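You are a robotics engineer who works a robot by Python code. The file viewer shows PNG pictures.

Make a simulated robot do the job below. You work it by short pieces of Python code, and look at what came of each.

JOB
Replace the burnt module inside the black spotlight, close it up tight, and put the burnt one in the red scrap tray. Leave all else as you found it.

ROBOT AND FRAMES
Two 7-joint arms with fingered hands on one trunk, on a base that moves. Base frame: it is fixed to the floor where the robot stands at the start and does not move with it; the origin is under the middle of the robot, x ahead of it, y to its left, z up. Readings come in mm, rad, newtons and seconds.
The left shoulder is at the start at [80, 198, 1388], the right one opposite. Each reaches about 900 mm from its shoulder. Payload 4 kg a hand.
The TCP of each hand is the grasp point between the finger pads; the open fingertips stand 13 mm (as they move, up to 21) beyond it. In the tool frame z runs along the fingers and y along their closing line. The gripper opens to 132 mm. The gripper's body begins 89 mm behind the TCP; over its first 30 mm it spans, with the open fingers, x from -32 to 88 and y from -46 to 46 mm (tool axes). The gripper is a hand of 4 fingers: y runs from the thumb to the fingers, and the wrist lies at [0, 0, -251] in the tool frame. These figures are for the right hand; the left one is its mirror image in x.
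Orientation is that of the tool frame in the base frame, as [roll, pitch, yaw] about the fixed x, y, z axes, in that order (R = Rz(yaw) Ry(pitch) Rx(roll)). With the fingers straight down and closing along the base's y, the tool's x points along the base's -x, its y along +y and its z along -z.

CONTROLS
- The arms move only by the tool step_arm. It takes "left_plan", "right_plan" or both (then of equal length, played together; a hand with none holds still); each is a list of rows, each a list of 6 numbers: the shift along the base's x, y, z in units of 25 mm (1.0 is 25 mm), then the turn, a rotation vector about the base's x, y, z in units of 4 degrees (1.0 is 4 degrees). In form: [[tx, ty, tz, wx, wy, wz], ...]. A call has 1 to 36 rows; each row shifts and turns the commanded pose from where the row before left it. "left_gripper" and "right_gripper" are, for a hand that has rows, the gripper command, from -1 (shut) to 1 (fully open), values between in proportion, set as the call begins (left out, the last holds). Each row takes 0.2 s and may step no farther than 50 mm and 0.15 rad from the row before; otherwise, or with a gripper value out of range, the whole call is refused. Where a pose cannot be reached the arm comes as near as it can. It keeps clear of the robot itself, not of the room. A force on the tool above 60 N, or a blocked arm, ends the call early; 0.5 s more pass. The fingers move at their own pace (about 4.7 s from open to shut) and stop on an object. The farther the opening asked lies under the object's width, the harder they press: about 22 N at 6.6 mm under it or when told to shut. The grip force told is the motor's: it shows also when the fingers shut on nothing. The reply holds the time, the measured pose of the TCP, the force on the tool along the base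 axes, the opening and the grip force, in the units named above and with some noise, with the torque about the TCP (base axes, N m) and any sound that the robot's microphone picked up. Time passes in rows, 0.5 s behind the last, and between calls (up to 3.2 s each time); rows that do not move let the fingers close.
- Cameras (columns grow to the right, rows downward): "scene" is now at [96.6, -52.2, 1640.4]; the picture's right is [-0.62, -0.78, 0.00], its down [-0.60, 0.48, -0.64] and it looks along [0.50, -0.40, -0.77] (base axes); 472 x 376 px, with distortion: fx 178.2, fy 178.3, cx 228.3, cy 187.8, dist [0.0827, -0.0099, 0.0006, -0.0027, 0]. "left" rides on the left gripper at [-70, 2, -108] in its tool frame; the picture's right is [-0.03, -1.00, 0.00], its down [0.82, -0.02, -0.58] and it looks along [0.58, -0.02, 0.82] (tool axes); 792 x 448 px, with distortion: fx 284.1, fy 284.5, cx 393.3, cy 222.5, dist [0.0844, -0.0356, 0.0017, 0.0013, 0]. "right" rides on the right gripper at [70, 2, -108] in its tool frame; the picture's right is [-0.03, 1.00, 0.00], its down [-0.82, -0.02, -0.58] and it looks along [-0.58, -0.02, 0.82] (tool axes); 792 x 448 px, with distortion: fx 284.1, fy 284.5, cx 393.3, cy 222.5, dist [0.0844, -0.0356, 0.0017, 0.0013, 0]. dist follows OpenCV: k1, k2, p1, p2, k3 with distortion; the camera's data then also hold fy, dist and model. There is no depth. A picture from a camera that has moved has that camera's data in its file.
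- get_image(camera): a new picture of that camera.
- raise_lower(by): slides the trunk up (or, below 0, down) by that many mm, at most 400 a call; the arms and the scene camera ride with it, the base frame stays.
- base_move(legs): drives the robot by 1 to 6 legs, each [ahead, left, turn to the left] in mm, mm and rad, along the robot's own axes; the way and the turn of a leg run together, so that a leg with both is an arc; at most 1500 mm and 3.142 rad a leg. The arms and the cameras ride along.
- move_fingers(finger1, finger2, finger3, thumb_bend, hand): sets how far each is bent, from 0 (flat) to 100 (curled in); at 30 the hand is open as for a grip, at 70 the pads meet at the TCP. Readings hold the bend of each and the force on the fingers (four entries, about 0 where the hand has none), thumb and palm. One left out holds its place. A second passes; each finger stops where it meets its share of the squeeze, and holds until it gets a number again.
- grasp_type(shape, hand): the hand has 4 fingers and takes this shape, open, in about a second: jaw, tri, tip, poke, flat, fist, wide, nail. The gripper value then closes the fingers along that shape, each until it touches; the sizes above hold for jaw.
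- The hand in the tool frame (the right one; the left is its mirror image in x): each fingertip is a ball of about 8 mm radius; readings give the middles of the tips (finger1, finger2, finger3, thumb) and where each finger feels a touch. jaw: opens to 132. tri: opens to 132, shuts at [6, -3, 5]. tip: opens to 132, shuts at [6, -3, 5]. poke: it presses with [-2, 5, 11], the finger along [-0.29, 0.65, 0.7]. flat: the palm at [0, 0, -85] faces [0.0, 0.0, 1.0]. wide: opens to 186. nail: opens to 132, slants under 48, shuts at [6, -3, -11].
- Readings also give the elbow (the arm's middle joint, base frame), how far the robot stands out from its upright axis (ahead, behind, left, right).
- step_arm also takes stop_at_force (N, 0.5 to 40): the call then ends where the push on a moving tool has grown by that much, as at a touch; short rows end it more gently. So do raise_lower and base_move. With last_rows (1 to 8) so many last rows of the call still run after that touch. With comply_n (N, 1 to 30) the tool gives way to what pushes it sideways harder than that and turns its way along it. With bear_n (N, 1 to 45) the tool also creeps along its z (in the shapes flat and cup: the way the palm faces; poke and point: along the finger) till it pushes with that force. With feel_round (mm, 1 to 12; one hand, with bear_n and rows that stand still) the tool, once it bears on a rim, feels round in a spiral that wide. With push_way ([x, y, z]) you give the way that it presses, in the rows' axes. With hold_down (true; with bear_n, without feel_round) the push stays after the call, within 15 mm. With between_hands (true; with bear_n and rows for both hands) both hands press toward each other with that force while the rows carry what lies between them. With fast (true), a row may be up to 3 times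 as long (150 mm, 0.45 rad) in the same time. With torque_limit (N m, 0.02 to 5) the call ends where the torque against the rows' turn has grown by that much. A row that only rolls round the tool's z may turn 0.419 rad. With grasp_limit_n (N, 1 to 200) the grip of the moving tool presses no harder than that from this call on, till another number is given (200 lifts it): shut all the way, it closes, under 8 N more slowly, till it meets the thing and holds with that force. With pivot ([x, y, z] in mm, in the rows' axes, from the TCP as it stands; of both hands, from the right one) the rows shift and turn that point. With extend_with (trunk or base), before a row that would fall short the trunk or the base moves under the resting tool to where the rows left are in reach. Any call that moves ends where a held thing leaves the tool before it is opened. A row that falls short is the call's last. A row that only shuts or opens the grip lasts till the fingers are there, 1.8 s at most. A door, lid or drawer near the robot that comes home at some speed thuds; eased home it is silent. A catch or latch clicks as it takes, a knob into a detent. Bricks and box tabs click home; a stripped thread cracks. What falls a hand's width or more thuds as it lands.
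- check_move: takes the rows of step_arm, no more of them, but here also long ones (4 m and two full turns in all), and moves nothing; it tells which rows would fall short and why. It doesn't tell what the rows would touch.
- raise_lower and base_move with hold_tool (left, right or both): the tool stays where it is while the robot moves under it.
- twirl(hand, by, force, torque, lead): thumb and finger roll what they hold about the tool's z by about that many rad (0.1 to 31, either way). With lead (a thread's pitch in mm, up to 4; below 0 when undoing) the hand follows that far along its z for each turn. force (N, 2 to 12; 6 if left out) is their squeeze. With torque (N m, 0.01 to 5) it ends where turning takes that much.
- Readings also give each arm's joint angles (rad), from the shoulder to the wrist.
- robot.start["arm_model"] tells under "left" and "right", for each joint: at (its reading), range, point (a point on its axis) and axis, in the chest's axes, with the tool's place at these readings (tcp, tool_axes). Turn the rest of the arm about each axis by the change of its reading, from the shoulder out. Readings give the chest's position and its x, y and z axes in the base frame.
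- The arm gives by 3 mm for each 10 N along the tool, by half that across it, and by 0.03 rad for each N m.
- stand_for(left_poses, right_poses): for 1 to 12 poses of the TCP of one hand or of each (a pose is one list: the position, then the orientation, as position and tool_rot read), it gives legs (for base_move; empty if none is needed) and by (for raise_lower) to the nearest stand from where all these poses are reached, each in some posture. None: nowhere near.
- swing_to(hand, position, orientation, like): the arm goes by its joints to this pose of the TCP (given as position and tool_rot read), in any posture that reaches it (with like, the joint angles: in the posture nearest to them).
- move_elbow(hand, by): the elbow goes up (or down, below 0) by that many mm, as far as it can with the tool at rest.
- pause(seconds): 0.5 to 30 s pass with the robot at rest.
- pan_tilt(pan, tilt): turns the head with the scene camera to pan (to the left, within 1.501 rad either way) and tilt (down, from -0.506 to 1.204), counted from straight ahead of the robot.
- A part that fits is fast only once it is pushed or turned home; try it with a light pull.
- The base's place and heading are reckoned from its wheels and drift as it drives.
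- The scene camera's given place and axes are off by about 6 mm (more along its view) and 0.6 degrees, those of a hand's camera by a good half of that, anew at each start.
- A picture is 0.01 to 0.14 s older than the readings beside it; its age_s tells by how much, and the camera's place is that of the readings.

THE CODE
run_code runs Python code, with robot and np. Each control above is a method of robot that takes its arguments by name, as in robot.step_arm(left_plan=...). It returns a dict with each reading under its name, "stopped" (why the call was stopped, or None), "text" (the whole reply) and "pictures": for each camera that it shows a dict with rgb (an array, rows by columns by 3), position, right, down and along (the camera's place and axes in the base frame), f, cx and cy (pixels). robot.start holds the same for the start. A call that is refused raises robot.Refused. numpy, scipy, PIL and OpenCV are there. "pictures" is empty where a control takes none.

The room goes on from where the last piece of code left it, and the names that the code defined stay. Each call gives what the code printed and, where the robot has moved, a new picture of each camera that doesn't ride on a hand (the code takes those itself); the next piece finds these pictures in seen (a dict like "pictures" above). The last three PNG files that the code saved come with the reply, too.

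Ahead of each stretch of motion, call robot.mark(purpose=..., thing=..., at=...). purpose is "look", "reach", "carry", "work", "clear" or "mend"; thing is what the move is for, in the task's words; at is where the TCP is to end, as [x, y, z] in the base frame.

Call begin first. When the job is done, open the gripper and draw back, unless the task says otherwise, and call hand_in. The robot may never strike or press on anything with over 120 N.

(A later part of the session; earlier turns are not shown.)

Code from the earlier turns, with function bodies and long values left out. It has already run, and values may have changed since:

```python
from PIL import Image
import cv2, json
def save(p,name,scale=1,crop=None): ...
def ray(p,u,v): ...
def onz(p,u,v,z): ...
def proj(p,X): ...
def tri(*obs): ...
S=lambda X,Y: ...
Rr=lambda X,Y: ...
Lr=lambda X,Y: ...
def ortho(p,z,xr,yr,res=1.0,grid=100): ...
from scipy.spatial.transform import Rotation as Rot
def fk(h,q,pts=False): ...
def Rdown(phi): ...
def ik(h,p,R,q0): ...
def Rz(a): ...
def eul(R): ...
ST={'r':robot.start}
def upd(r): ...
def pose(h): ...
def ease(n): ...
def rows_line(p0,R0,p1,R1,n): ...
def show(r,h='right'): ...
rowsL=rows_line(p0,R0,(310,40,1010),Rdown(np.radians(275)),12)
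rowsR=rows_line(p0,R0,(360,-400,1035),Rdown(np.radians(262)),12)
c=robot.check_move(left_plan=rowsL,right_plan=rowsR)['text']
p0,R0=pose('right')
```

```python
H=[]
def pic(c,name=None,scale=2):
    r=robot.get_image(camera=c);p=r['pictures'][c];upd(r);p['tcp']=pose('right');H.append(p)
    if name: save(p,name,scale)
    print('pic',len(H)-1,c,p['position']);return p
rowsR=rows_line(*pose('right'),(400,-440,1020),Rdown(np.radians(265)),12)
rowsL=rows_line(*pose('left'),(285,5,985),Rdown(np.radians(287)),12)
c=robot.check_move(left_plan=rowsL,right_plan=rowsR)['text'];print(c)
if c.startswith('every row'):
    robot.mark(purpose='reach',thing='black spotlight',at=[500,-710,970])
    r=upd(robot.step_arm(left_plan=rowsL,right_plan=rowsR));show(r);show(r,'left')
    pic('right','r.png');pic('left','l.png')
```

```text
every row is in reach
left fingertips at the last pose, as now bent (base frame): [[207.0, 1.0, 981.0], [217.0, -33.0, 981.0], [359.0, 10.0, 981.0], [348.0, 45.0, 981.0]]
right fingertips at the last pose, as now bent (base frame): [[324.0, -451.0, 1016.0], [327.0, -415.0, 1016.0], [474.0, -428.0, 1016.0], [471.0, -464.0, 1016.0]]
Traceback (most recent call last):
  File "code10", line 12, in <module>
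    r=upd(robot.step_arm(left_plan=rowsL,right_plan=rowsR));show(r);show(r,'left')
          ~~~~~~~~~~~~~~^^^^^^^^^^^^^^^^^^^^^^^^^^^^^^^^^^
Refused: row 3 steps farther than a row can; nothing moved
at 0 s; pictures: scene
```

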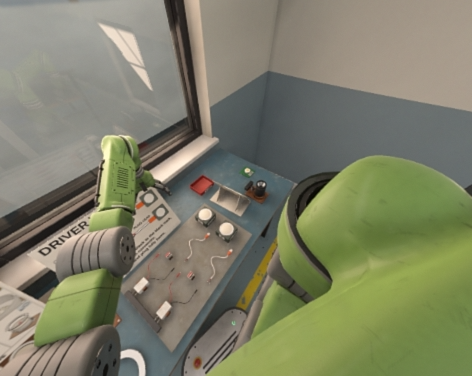

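```python
rowsR=rows_line(*pose('right'),(400,-440,1020),Rdown(np.radians(265)),17)
rowsL=rows_line(*pose('left'),(285,5,985),Rdown(np.radians(287)),17)
robot.mark(purpose='reach',thing='black spotlight',at=[500,-710,970])
r=upd(robot.step_arm(left_plan=rowsL,right_plan=rowsR));show(r);show(r,'left')
pic('right','r.png');pic('left','l.png')
```

```text
t 4.5 stopped None
right pos [ 400.7 -439.8 1021.6] phi 264.7 z [-0.001  0.003 -1.   ] F [0.4, 0.4, 0.2] T [-0.01, 0.01, -0.03] open 131.9 grip 0.2
 q [0.649, -0.379, 1.485, 0.859, 2.093, 2.585, -1.609] ff [0.0, 0.1, 0.0, 0.0, 0.0, 0.0] chest [2.1, -1.4, 1387.1]
 extra {"left joints allow a turn about the tool's z of": [3.142, -3.142], "right joints allow a turn about the tool's z of": [4.712, -1.396]}
t 4.5 stopped None
left pos [282.7   5.1 985.5] phi 287.2 z [-0.002  0.    -1.   ] F [0.4, 0.0, -0.3] T [-0.02, 0.02, 0.01] open 131.8 grip 0.0
 q [-0.757, -0.721, 1.152, 1.634, 1.831, 2.878, -0.255] ff [0.0, 0.0, 0.1, 0.0, 0.0, 0.0] chest [2.1, -1.4, 1387.1]
 extra {"left joints allow a turn about the tool's z of": [3.142, -3.142], "right joints allow a turn about the tool's z of": [4.712, -1.396]}
pic 0 right [ 391.4 -509.9 1129.3]
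pic 1 left [ 260.8   72.8 1094.6]
at 4 s; pictures: scene, r.png, l.png
```

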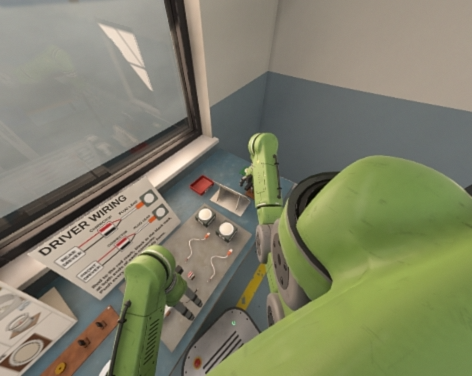

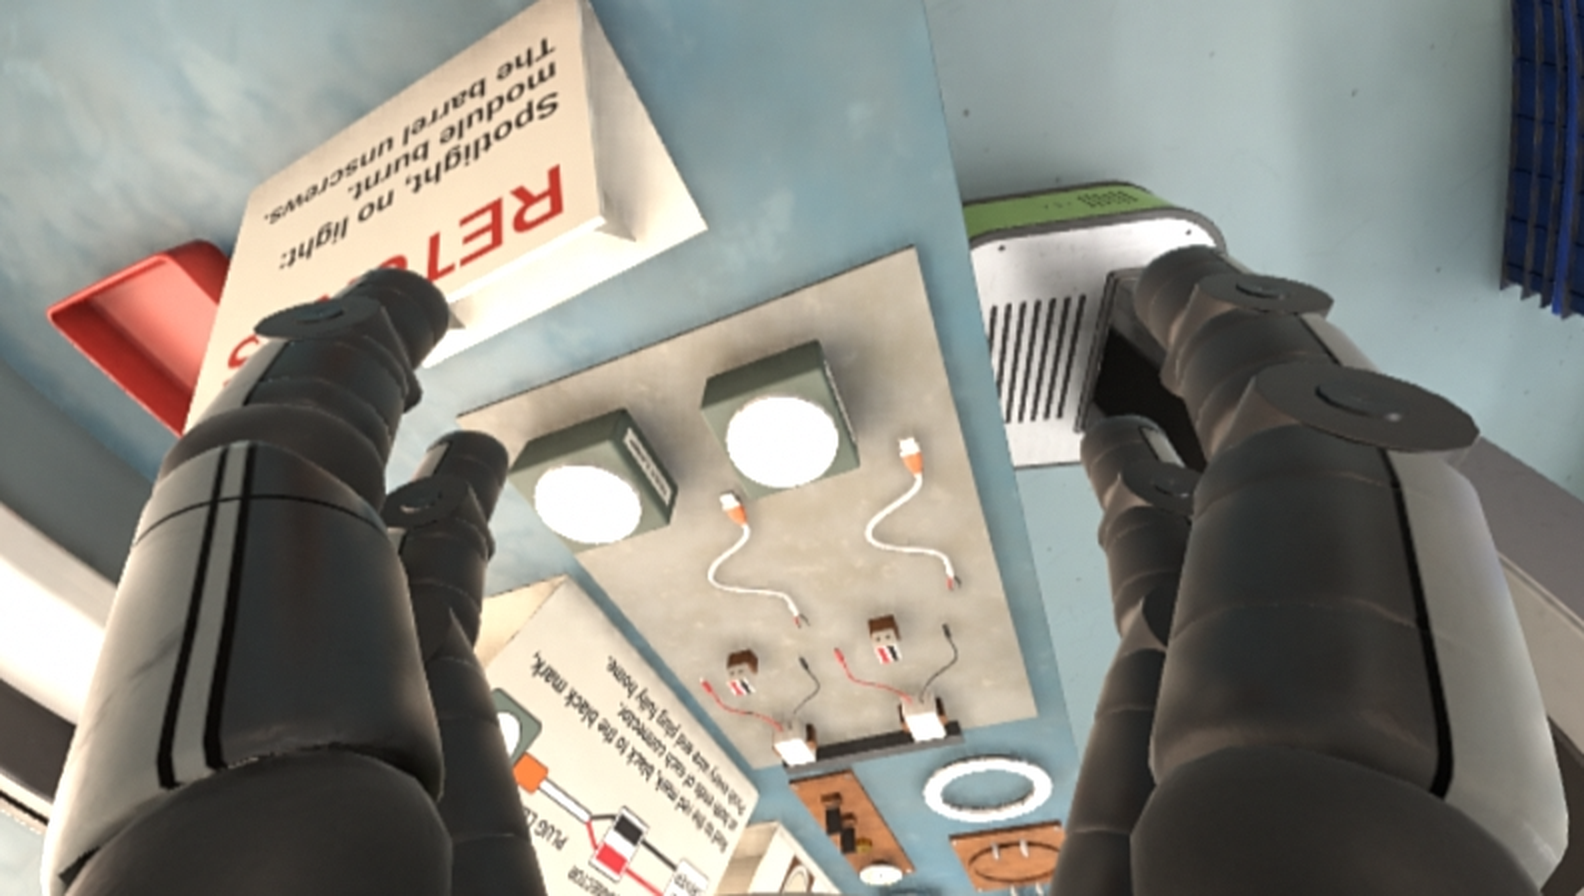

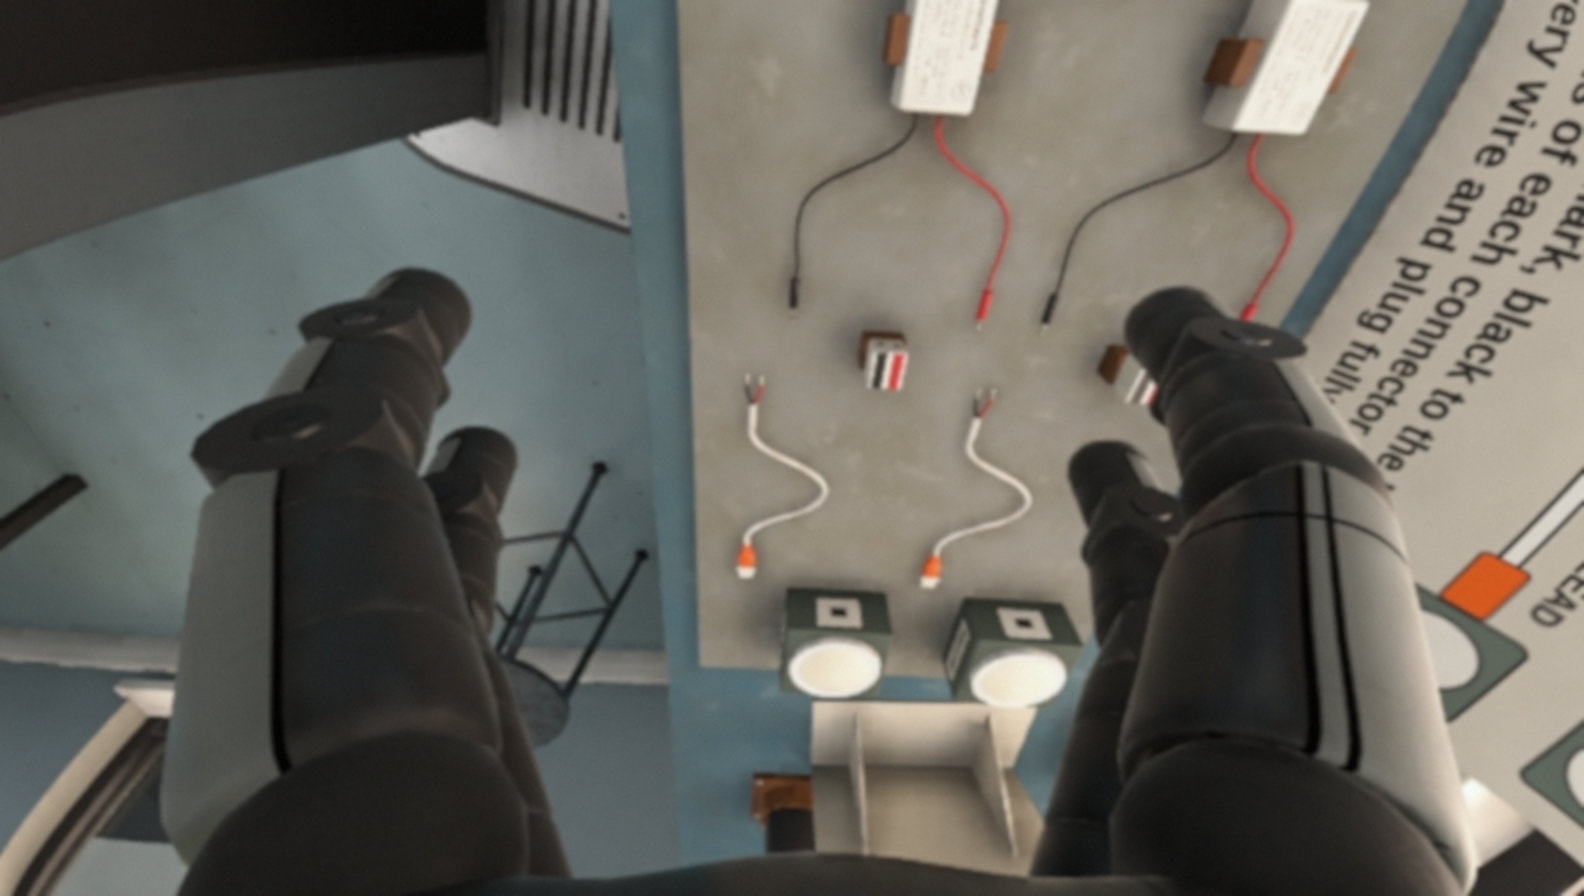

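```python
def show(r,h='right'):
    print('t',r['t'],'stopped',r['stopped'])
    p,R=np.array(r[h+'_position']),Rot.from_euler('xyz',r[h+'_tool_rot']).as_matrix()
    print(h,'pos',p,'phi',round(np.degrees(np.arctan2(R[1,0],R[0,0]))%360,1),'z',R[:,2],'F',r[h+'_ft_force'],'T',r[h+'_torque'],'open',r[h+'_opening'],'grip',r[h+'_finger_force'])
    print(' q',r[h+'_joint angles'],'ff',r[h+'_finger forces'],'chest',r['chest position'])
    ex={k:v for k,v in r.items() if k not in robot.start and not k.startswith('left joints')}
    if ex: print(' extra',ex)
r=upd(robot.base_move(legs=[[100,-275,0]]));show(r);print(r['robot x, y, heading'])
if not r['stopped']:
    pic('right')
    r=upd(robot.raise_lower(by=-50));show(r)
pic('right','r.png');pic('left','l.png');pic('scene','s.png',3)
```

```text
t 7.2 stopped None
right pos [ 506.  -721.7 1021. ] phi 264.7 z [-0.003  0.005 -1.   ] F [-0.7, -0.2, 0.7] T [0.04, -0.02, 0.0] open 131.9 grip 0.0
 q [0.649, -0.377, 1.485, 0.857, 2.091, 2.585, -1.609] ff [0.1, 0.0, 0.0, 0.0, 0.0, 0.0] chest [106.9, -285.0, 1388.0]
[104.2, -278.4, -0.001]
pic 2 right [ 499.1 -792.7 1128.4]
t 8.4 stopped None
right pos [ 504.8 -721.4  971.4] phi 264.7 z [-0.001  0.003 -1.   ] F [-0.5, -0.3, -1.0] T [-0.02, 0.0, -0.02] open 131.9 grip 0.1
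 q [0.649, -0.372, 1.466, 0.869, 2.094, 2.58, -1.606] ff [0.0, 0.1, 0.0, 0.0, 0.0, 0.0] chest [106.6, -281.1, 1340.5]
pic 3 right [ 498.  -791.3 1079.4]
pic 4 left [ 366.5 -209.3 1043.5]
pic 5 scene [ 199.9 -332.5 1593.4]
at 8 s; pictures: scene, r.png, l.png, s.png
```

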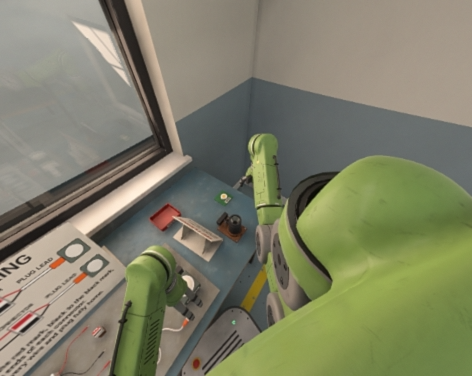

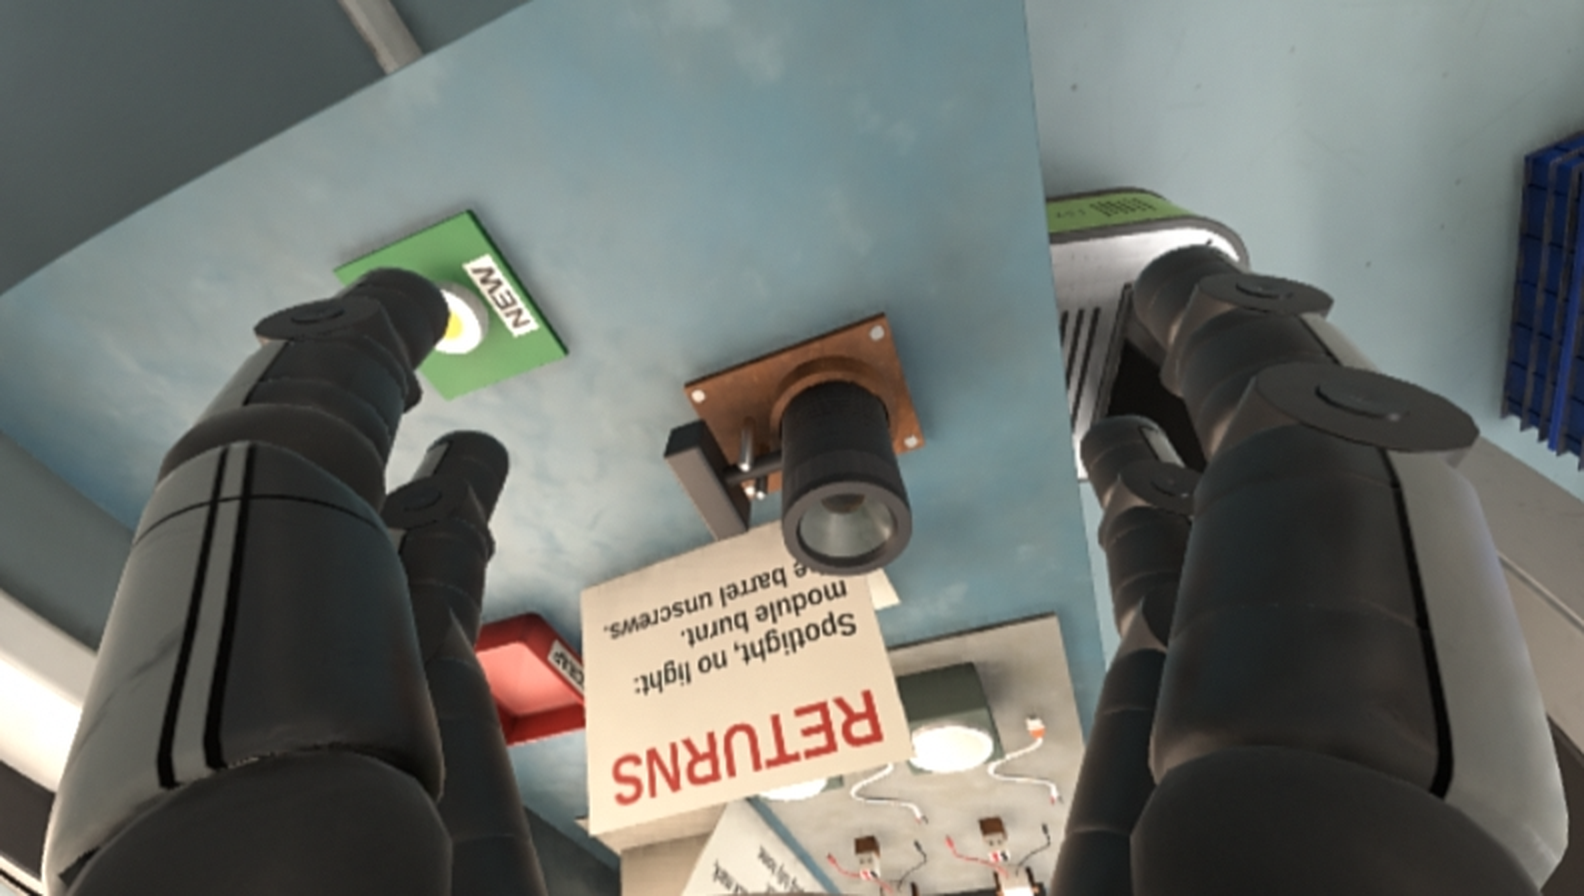

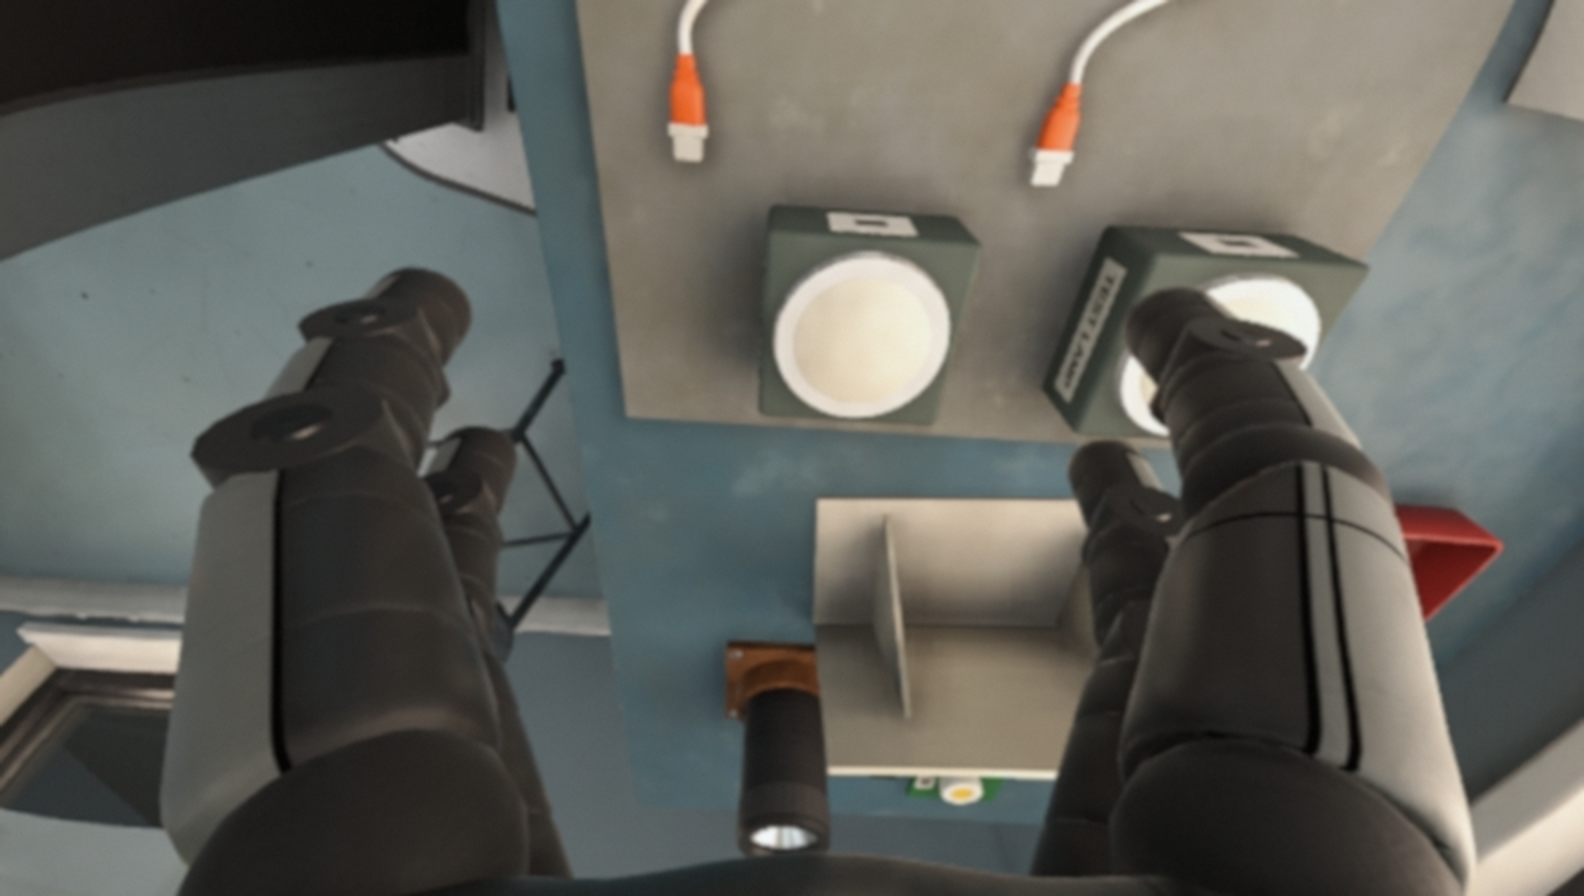

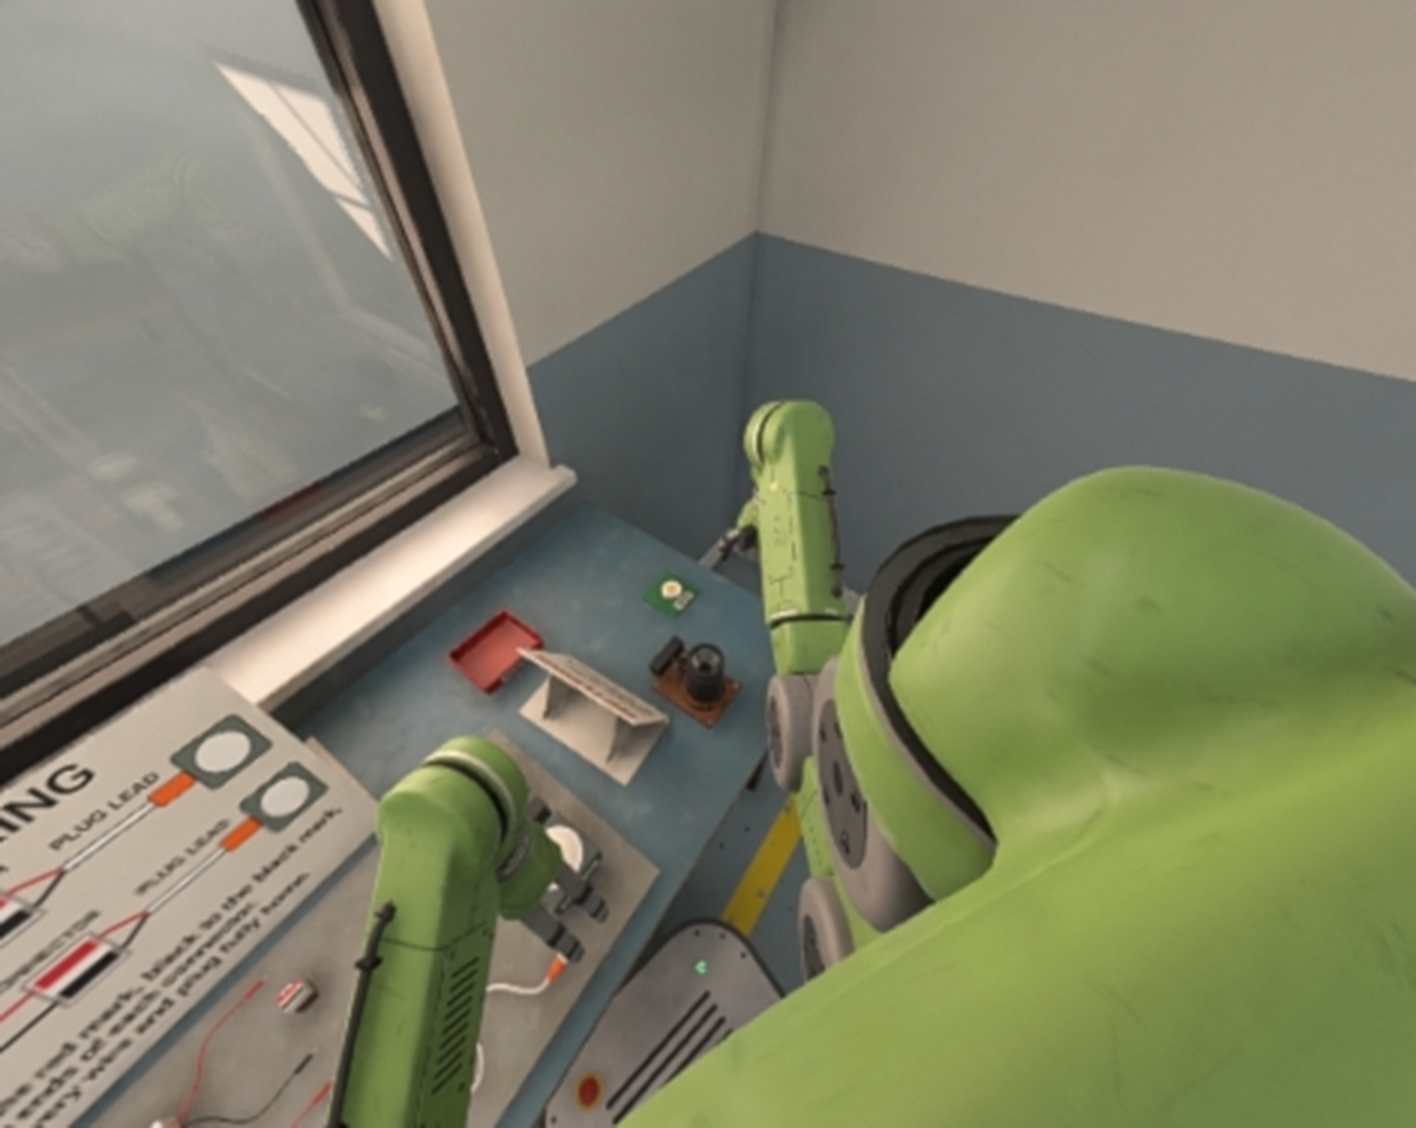

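```python
import time
def pica(c,n=8,name=None,scale=2):
    ps=[];T=[];Rs=[];F=[];Tq=[]
    for i in range(n):
        r=robot.get_image(camera=c);ps.append(r['pictures'][c])
        if 'right_position' in r:
            upd(r);a,b=pose('right');T.append(a);Rs.append(b);F.append(r['right_ft_force']);Tq.append(r['right_torque'])
    p=dict(ps[0]);p['f32']=np.mean([q['rgb'] for q in ps],0);p['rgb']=p['f32'].round().astype(np.uint8)
    for k in ('position','right','down','along'): p[k]=np.mean([q[k] for q in ps],0)
    if T: p['tcp']=(np.mean(T,0),Rot.from_matrix(Rs).mean().as_matrix());p['F']=np.mean(F,0);p['T']=np.mean(Tq,0)
    else: p['tcp']=pose('right')
    H.append(p);print('pic',len(H)-1,c,p['position'],'sd',np.std([q['position'] for q in ps],0),'tcp',p['tcp'][0],len(T))
    if name: save(p,name,scale)
    return p
def crop(p,box,scale,name=None,gamma=1.0,marks=None):
    a=(255*(p['rgb']/255.)**gamma).astype(np.uint8)
    im=np.array(Image.fromarray(a).crop(box).resize((int((box[2]-box[0])*scale),int((box[3]-box[1])*scale)),Image.BICUBIC))
    if marks is not None:
        cols=[(255,0,0),(0,255,0),(0,160,255),(255,255,0),(255,0,255),(0,255,255)]
        for i,X in enumerate(marks):
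            for u,v in proj(p,X): cv2.circle(im,(int(round((u+.5-box[0])*scale)),int(round((v+.5-box[1])*scale))),2,cols[i%6],-1)
    if name: Image.fromarray(im).save(name)
    return im
t=time.time()
A=pica('right'); B=pica('left'); print(time.time()-t)
crop(A,(320,145,480,300),8,'a.png',0.6);crop(B,(350,310,510,440),8,'b.png',0.6);crop(A,(155,95,300,210),8,'c.png',1.2)
```

```text
pic 6 right [ 498.  -791.3 1079.4] sd [0. 0. 0.] tcp [ 504.8 -721.4  971.4] 0
pic 7 left [ 366.5 -209.3 1043.5] sd [0. 0. 0.] tcp [ 504.8 -721.4  971.4] 0
9.216741800308228
at 8 s; pictures: a.png, b.png, c.png
```

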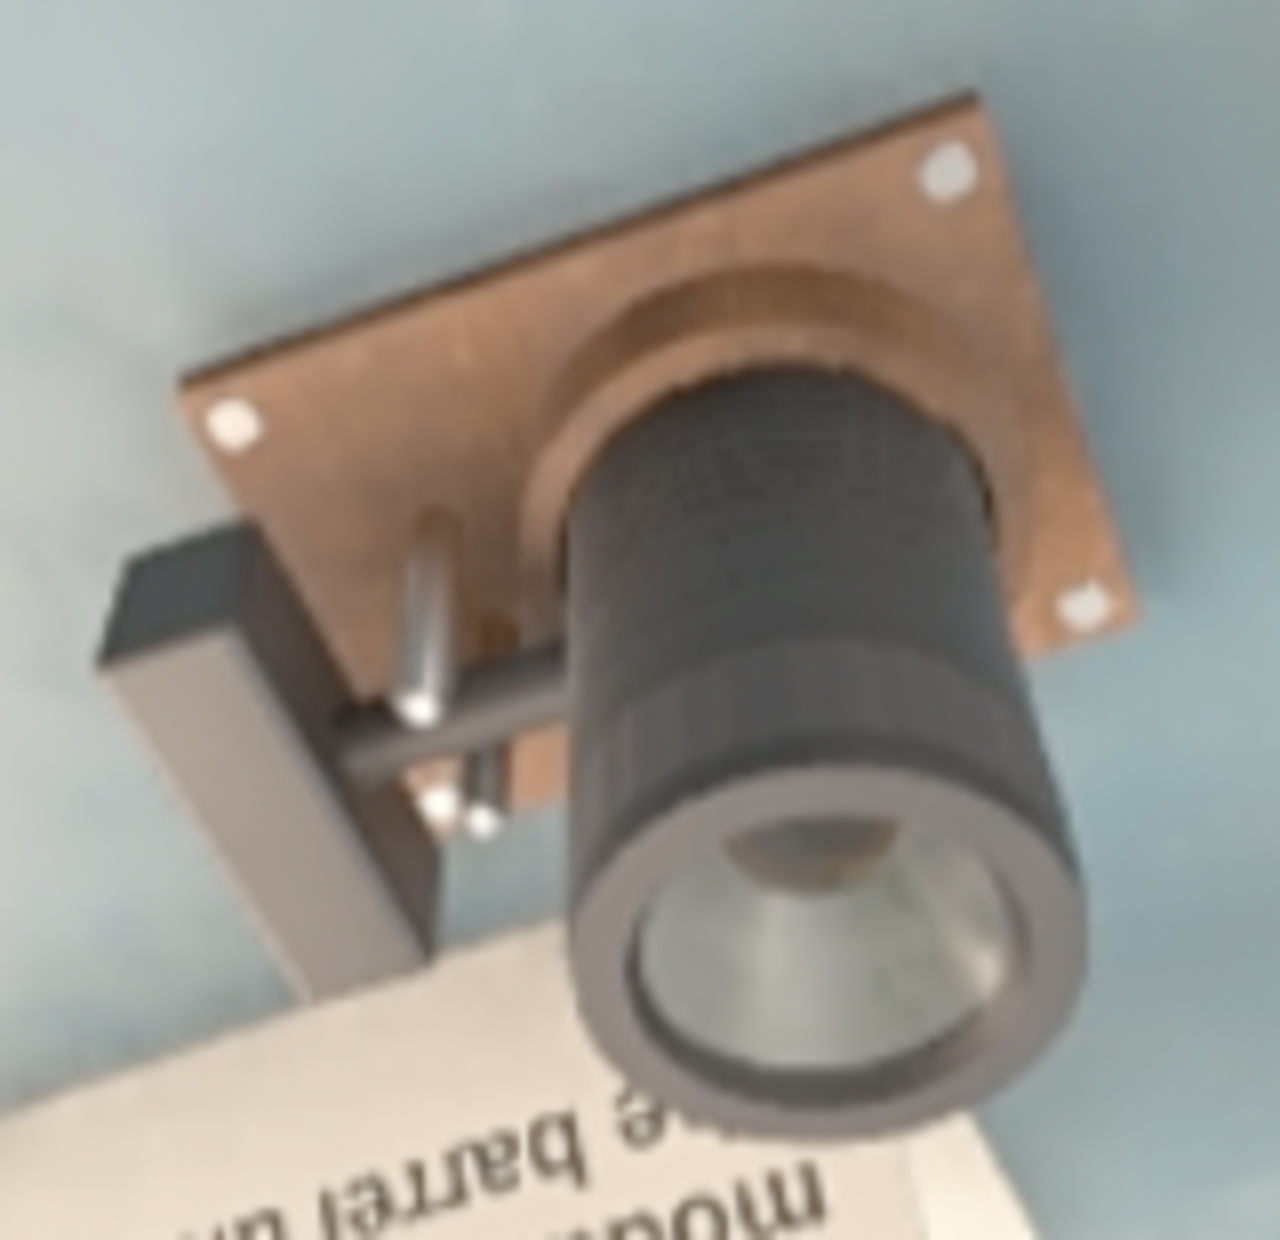

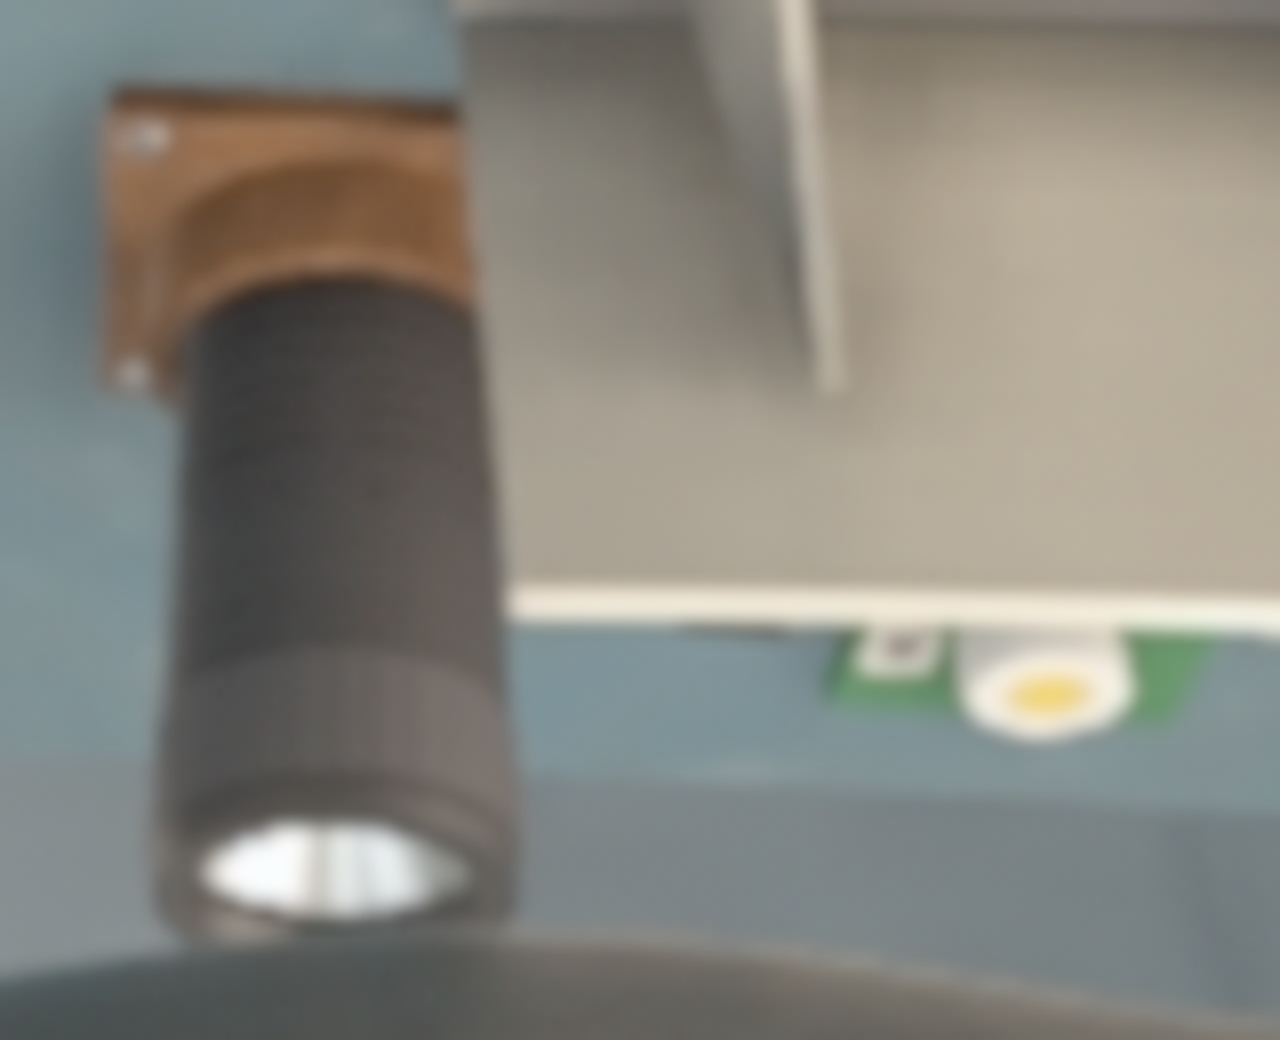

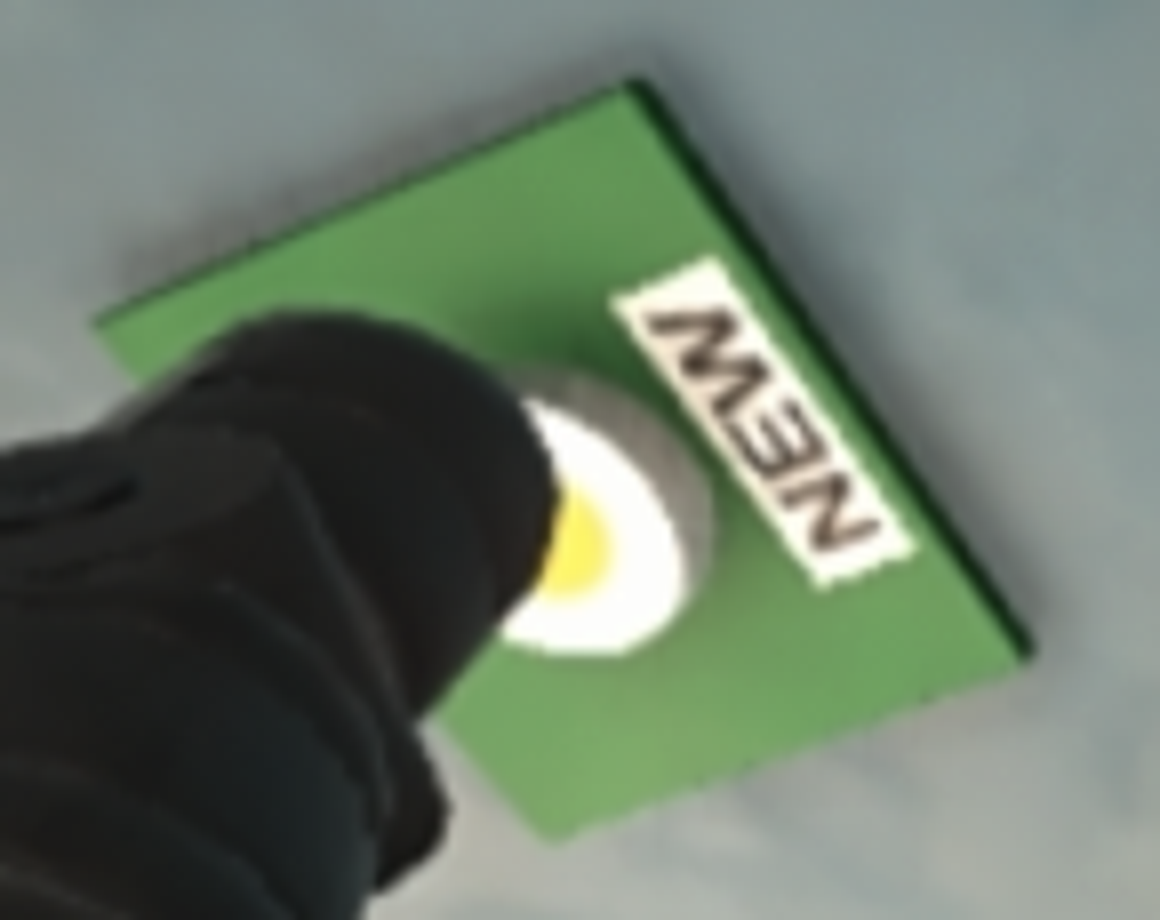

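```python
def cp(p,box,s): return lambda X,Y:(p,box[0]+X/s-.5,box[1]+Y/s-.5)
a=cp(A,(320,145),8);b=cp(B,(350,310),8);c=cp(A,(155,95),8)
print('screw nl',tri(a(1083,607),b(145,137)),tri(a(1083,607),Rr(498,152)))
print('screw nr',tri(a(948,172),b(132,374)),tri(a(948,172),Rr(215,213)))
print('top',tri(a(827,955),b(335,880)),tri(a(827,955),Rr(313,685)))
print('module',tri(c(560,538),b(1048,695)))
print('pad nr',tri(c(622,85),b(830,703)),tri(c(622,85),Rr(102,615)))
for z in (780,785):
    Q=[onz(*a(*x),z) for x in [(1083,607),(948,172),(233,425),(438,803)]]
    print(z,np.array(Q),[np.linalg.norm(Q[i]-Q[i-1]) for i in range(4)])
def fitc(pts):
    pts=np.array(pts)[:,:2];M=np.c_[2*pts,np.ones(len(pts))];s=np.linalg.lstsq(M,(pts**2).sum(1),rcond=None)[0]
    r=np.sqrt(s[2]+s[0]**2+s[1]**2);return s[:2],round(r,2),round(np.std(np.linalg.norm(pts-s[:2],axis=1)),2)
outer=[(572,960),(590,890),(650,820),(740,775),(830,763),(920,775),(1010,820),(1070,890),(1087,960),(1060,1040),(980,1110),(900,1137),(830,1143),(740,1133),(650,1095),(592,1030)]
for z in (878,883,888): print(z,fitc([onz(*a(*x),z) for x in outer]))
ringb=[(545,400),(600,330),(690,278),(790,262),(880,280),(960,325)]
print(fitc([onz(*a(*x),783) for x in ringb]))
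```

```text
screw nl (array([ 446.165, -576.112,  783.773]), [2.3, 2.3]) (array([ 444.044, -575.584,  783.135]), [0.6, 0.6])
screw nr (array([ 465.26 , -652.585,  783.31 ]), [2.0, 2.0]) (array([ 463.859, -652.112,  783.226]), [1.0, 1.0])
top (array([ 493.403, -602.964,  885.131]), [2.0, 2.0]) (array([ 492.034, -603.847,  886.375]), [1.0, 1.0])
module (array([ 689.076, -686.897,  793.747]), [1.2, 1.2])
pad nr (array([ 663.201, -737.373,  779.178]), [0.4, 0.4]) (array([ 664.246, -736.435,  778.068]), [1.1, 1.1])
780 [[ 443.189 -573.881  780.   ]
 [ 462.914 -651.486  780.   ]
 [ 571.621 -622.686  780.   ]
 [ 552.104 -545.338  780.   ]] [np.float64(112.59297453255589), np.float64(80.07263038277381), np.float64(112.45763673882107), np.float64(79.77228745678146)]
785 [[ 444.105 -577.512  785.   ]
 [ 463.5   -653.821  785.   ]
 [ 570.392 -625.502  785.   ]
 [ 551.201 -549.446  785.   ]] [np.float64(110.71266433662146), np.float64(78.73541210650849), np.float64(110.57958669308256), np.float64(78.44008492744308)]
878 (array([ 491.238, -595.003]), np.float64(31.27), np.float64(0.59))
883 (array([ 491.406, -599.876]), np.float64(30.49), np.float64(0.57))
888 (array([ 491.574, -604.749]), np.float64(29.72), np.float64(0.56))
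(array([ 491.032, -603.933]), np.float64(38.03), np.float64(0.11))
at 8 s; pictures: none, as the robot has not moved
```

```python
CMD={'p':np.array([505.2,-721.5,971.2]),'phi':264.8}
LOG=[]
def gv(op): return float(np.clip(op/66-1,-1,1))
def path_rows(way,n=None,vmax=35,wmax=8.0,easing=True):
    W=np.array([list(CMD['p'])+[CMD['phi']]]+[list(w) for w in way],float)
    seg=np.maximum(np.linalg.norm(np.diff(W[:,:3],axis=0),axis=1)/vmax,np.abs(np.diff(W[:,3]))/wmax)+1e-6
    s=np.r_[0,np.cumsum(seg)]
    from scipy.interpolate import PchipInterpolator
    f=PchipInterpolator(s/s[-1],W,axis=0)
    k=n or max(1,int(np.ceil(s[-1])))
    while True:
        D=np.diff(f(ease(k) if easing else np.linspace(0,1,k+1)),axis=0)
        if n or (np.linalg.norm(D[:,:3],axis=1).max()<=vmax*1.05 and np.abs(D[:,3]).max()<=wmax*1.05): break
        k+=1
    return [[d[0]/25,d[1]/25,d[2]/25,0.,0.,d[3]/4] for d in D.tolist()],W[-1]
def go(way,n=None,vmax=35,wmax=8.0,op=None,hold=0,easing=True,check=True,**kw):
    rows,end=path_rows(way,n,vmax,wmax,easing);rows+= [[0.]*6]*hold
    if check:
        t=robot.check_move(right_plan=rows)['text']
        if not t.startswith('every row'): raise Exception(t)
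    if op is not None: kw['right_gripper']=gv(op)
    r=upd(robot.step_arm(right_plan=rows,**kw));print('rows',len(rows));show(r)
    p,R=pose('right');ph=np.degrees(np.arctan2(R[1,0],R[0,0]))
    if r['stopped']:
        mid=(CMD['phi']+end[3])/2
        CMD['p']=p.copy();CMD['phi']=mid+(ph-mid+180)%360-180
    else:
        CMD['p']=end[:3].copy();CMD['phi']=end[3]
        print(' meas-cmd',p-CMD['p'],round((ph-CMD['phi']+180)%360-180,2))
    LOG.append((CMD['p'].copy(),CMD['phi'],r));return r
def snap(n=4,name=None):
    p=pica('right',n,name);p['cmd']=(CMD['p'].copy(),CMD['phi']);p['r']={k:v for k,v in ST['r'].items() if k!='pictures'};return p
A['cmd']=(CMD['p'].copy(),CMD['phi']);A['r']=ST['r']
robot.mark(purpose='reach',thing='barrel of the black spotlight',at=[491.5,-604,885])
go([(497,-650,960,180)],op=110);V1=snap(4,'a.png')
go([(492,-608,940,105)],op=84);V2=snap(4,'b.png')
go([(491.5,-604,915,40)]);V3=snap(4,'c.png')
print(ST['r']['right_fingertips'])
```

```text
rows 14
t 11.5 stopped None
right pos [ 495.6 -647.9  960.6] phi 180.1 z [ 0.003 -0.001 -1.   ] F [-0.3, 0.0, 0.4] T [-0.03, -0.01, -0.01] open 109.1 grip 0.0
 q [0.501, -0.571, 1.433, 1.136, 2.033, 2.655, -0.04] ff [0.1, 0.0, 0.0, 0.0, 0.0, 0.0] chest [106.5, -280.8, 1340.7]
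 extra {"right joints allow a turn about the tool's z of": [3.142, -2.967]}
 meas-cmd [-1.4  2.1  0.6] 0.09
pic 8 right [ 426.5 -646.7 1067.8] sd [0. 0. 0.] tcp [ 495.6 -647.9  960.6] 0
rows 12
t 14.4 stopped None
right pos [ 492.6 -605.9  940.6] phi 105.1 z [-0.006 -0.005 -1.   ] F [0.1, 0.0, -0.3] T [-0.02, -0.01, 0.0] open 83.3 grip 0.0
 q [0.391, -0.51, 1.141, 1.431, 1.822, 2.88, 1.171] ff [0.1, 0.0, 0.0, 0.0, 0.0, 0.0] chest [106.7, -280.7, 1340.5]
 extra {"right joints allow a turn about the tool's z of": [1.745, -0.873]}
 meas-cmd [0.6 2.1 0.6] 0.14
pic 9 right [ 477.5 -538.6 1049.8] sd [0. 0. 0.] tcp [ 492.6 -605.9  940.6] 0
rows 11
t 16.9 stopped None
right pos [ 492.1 -602.2  913.9] phi 40.0 z [ 0.004 -0.003 -1.   ] F [0.0, 0.0, -0.2] T [0.05, 0.03, -0.01] open 83.3 grip 0.1
 q [0.384, -0.375, 0.819, 1.627, 1.833, 2.876, 2.323] ff [0.1, 0.0, 0.0, 0.0, 0.1, 0.0] chest [107.0, -281.0, 1345.0]
 extra {"right joints allow a turn about the tool's z of": [0.524, -1.92]}
 meas-cmd [ 0.6  1.8 -1.1] 0.05
pic 10 right [ 546.7 -559.1 1024.1] sd [0. 0. 0.] tcp [ 492.1 -602.2  913.9] 0
[[17.6, 49.9, 6.4], [-17.2, 50.7, 5.8], [-18.2, -49.4, 6.6], [18.4, -50.8, 5.5]]
at 17 s; pictures: scene, a.png, b.png, c.png
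```

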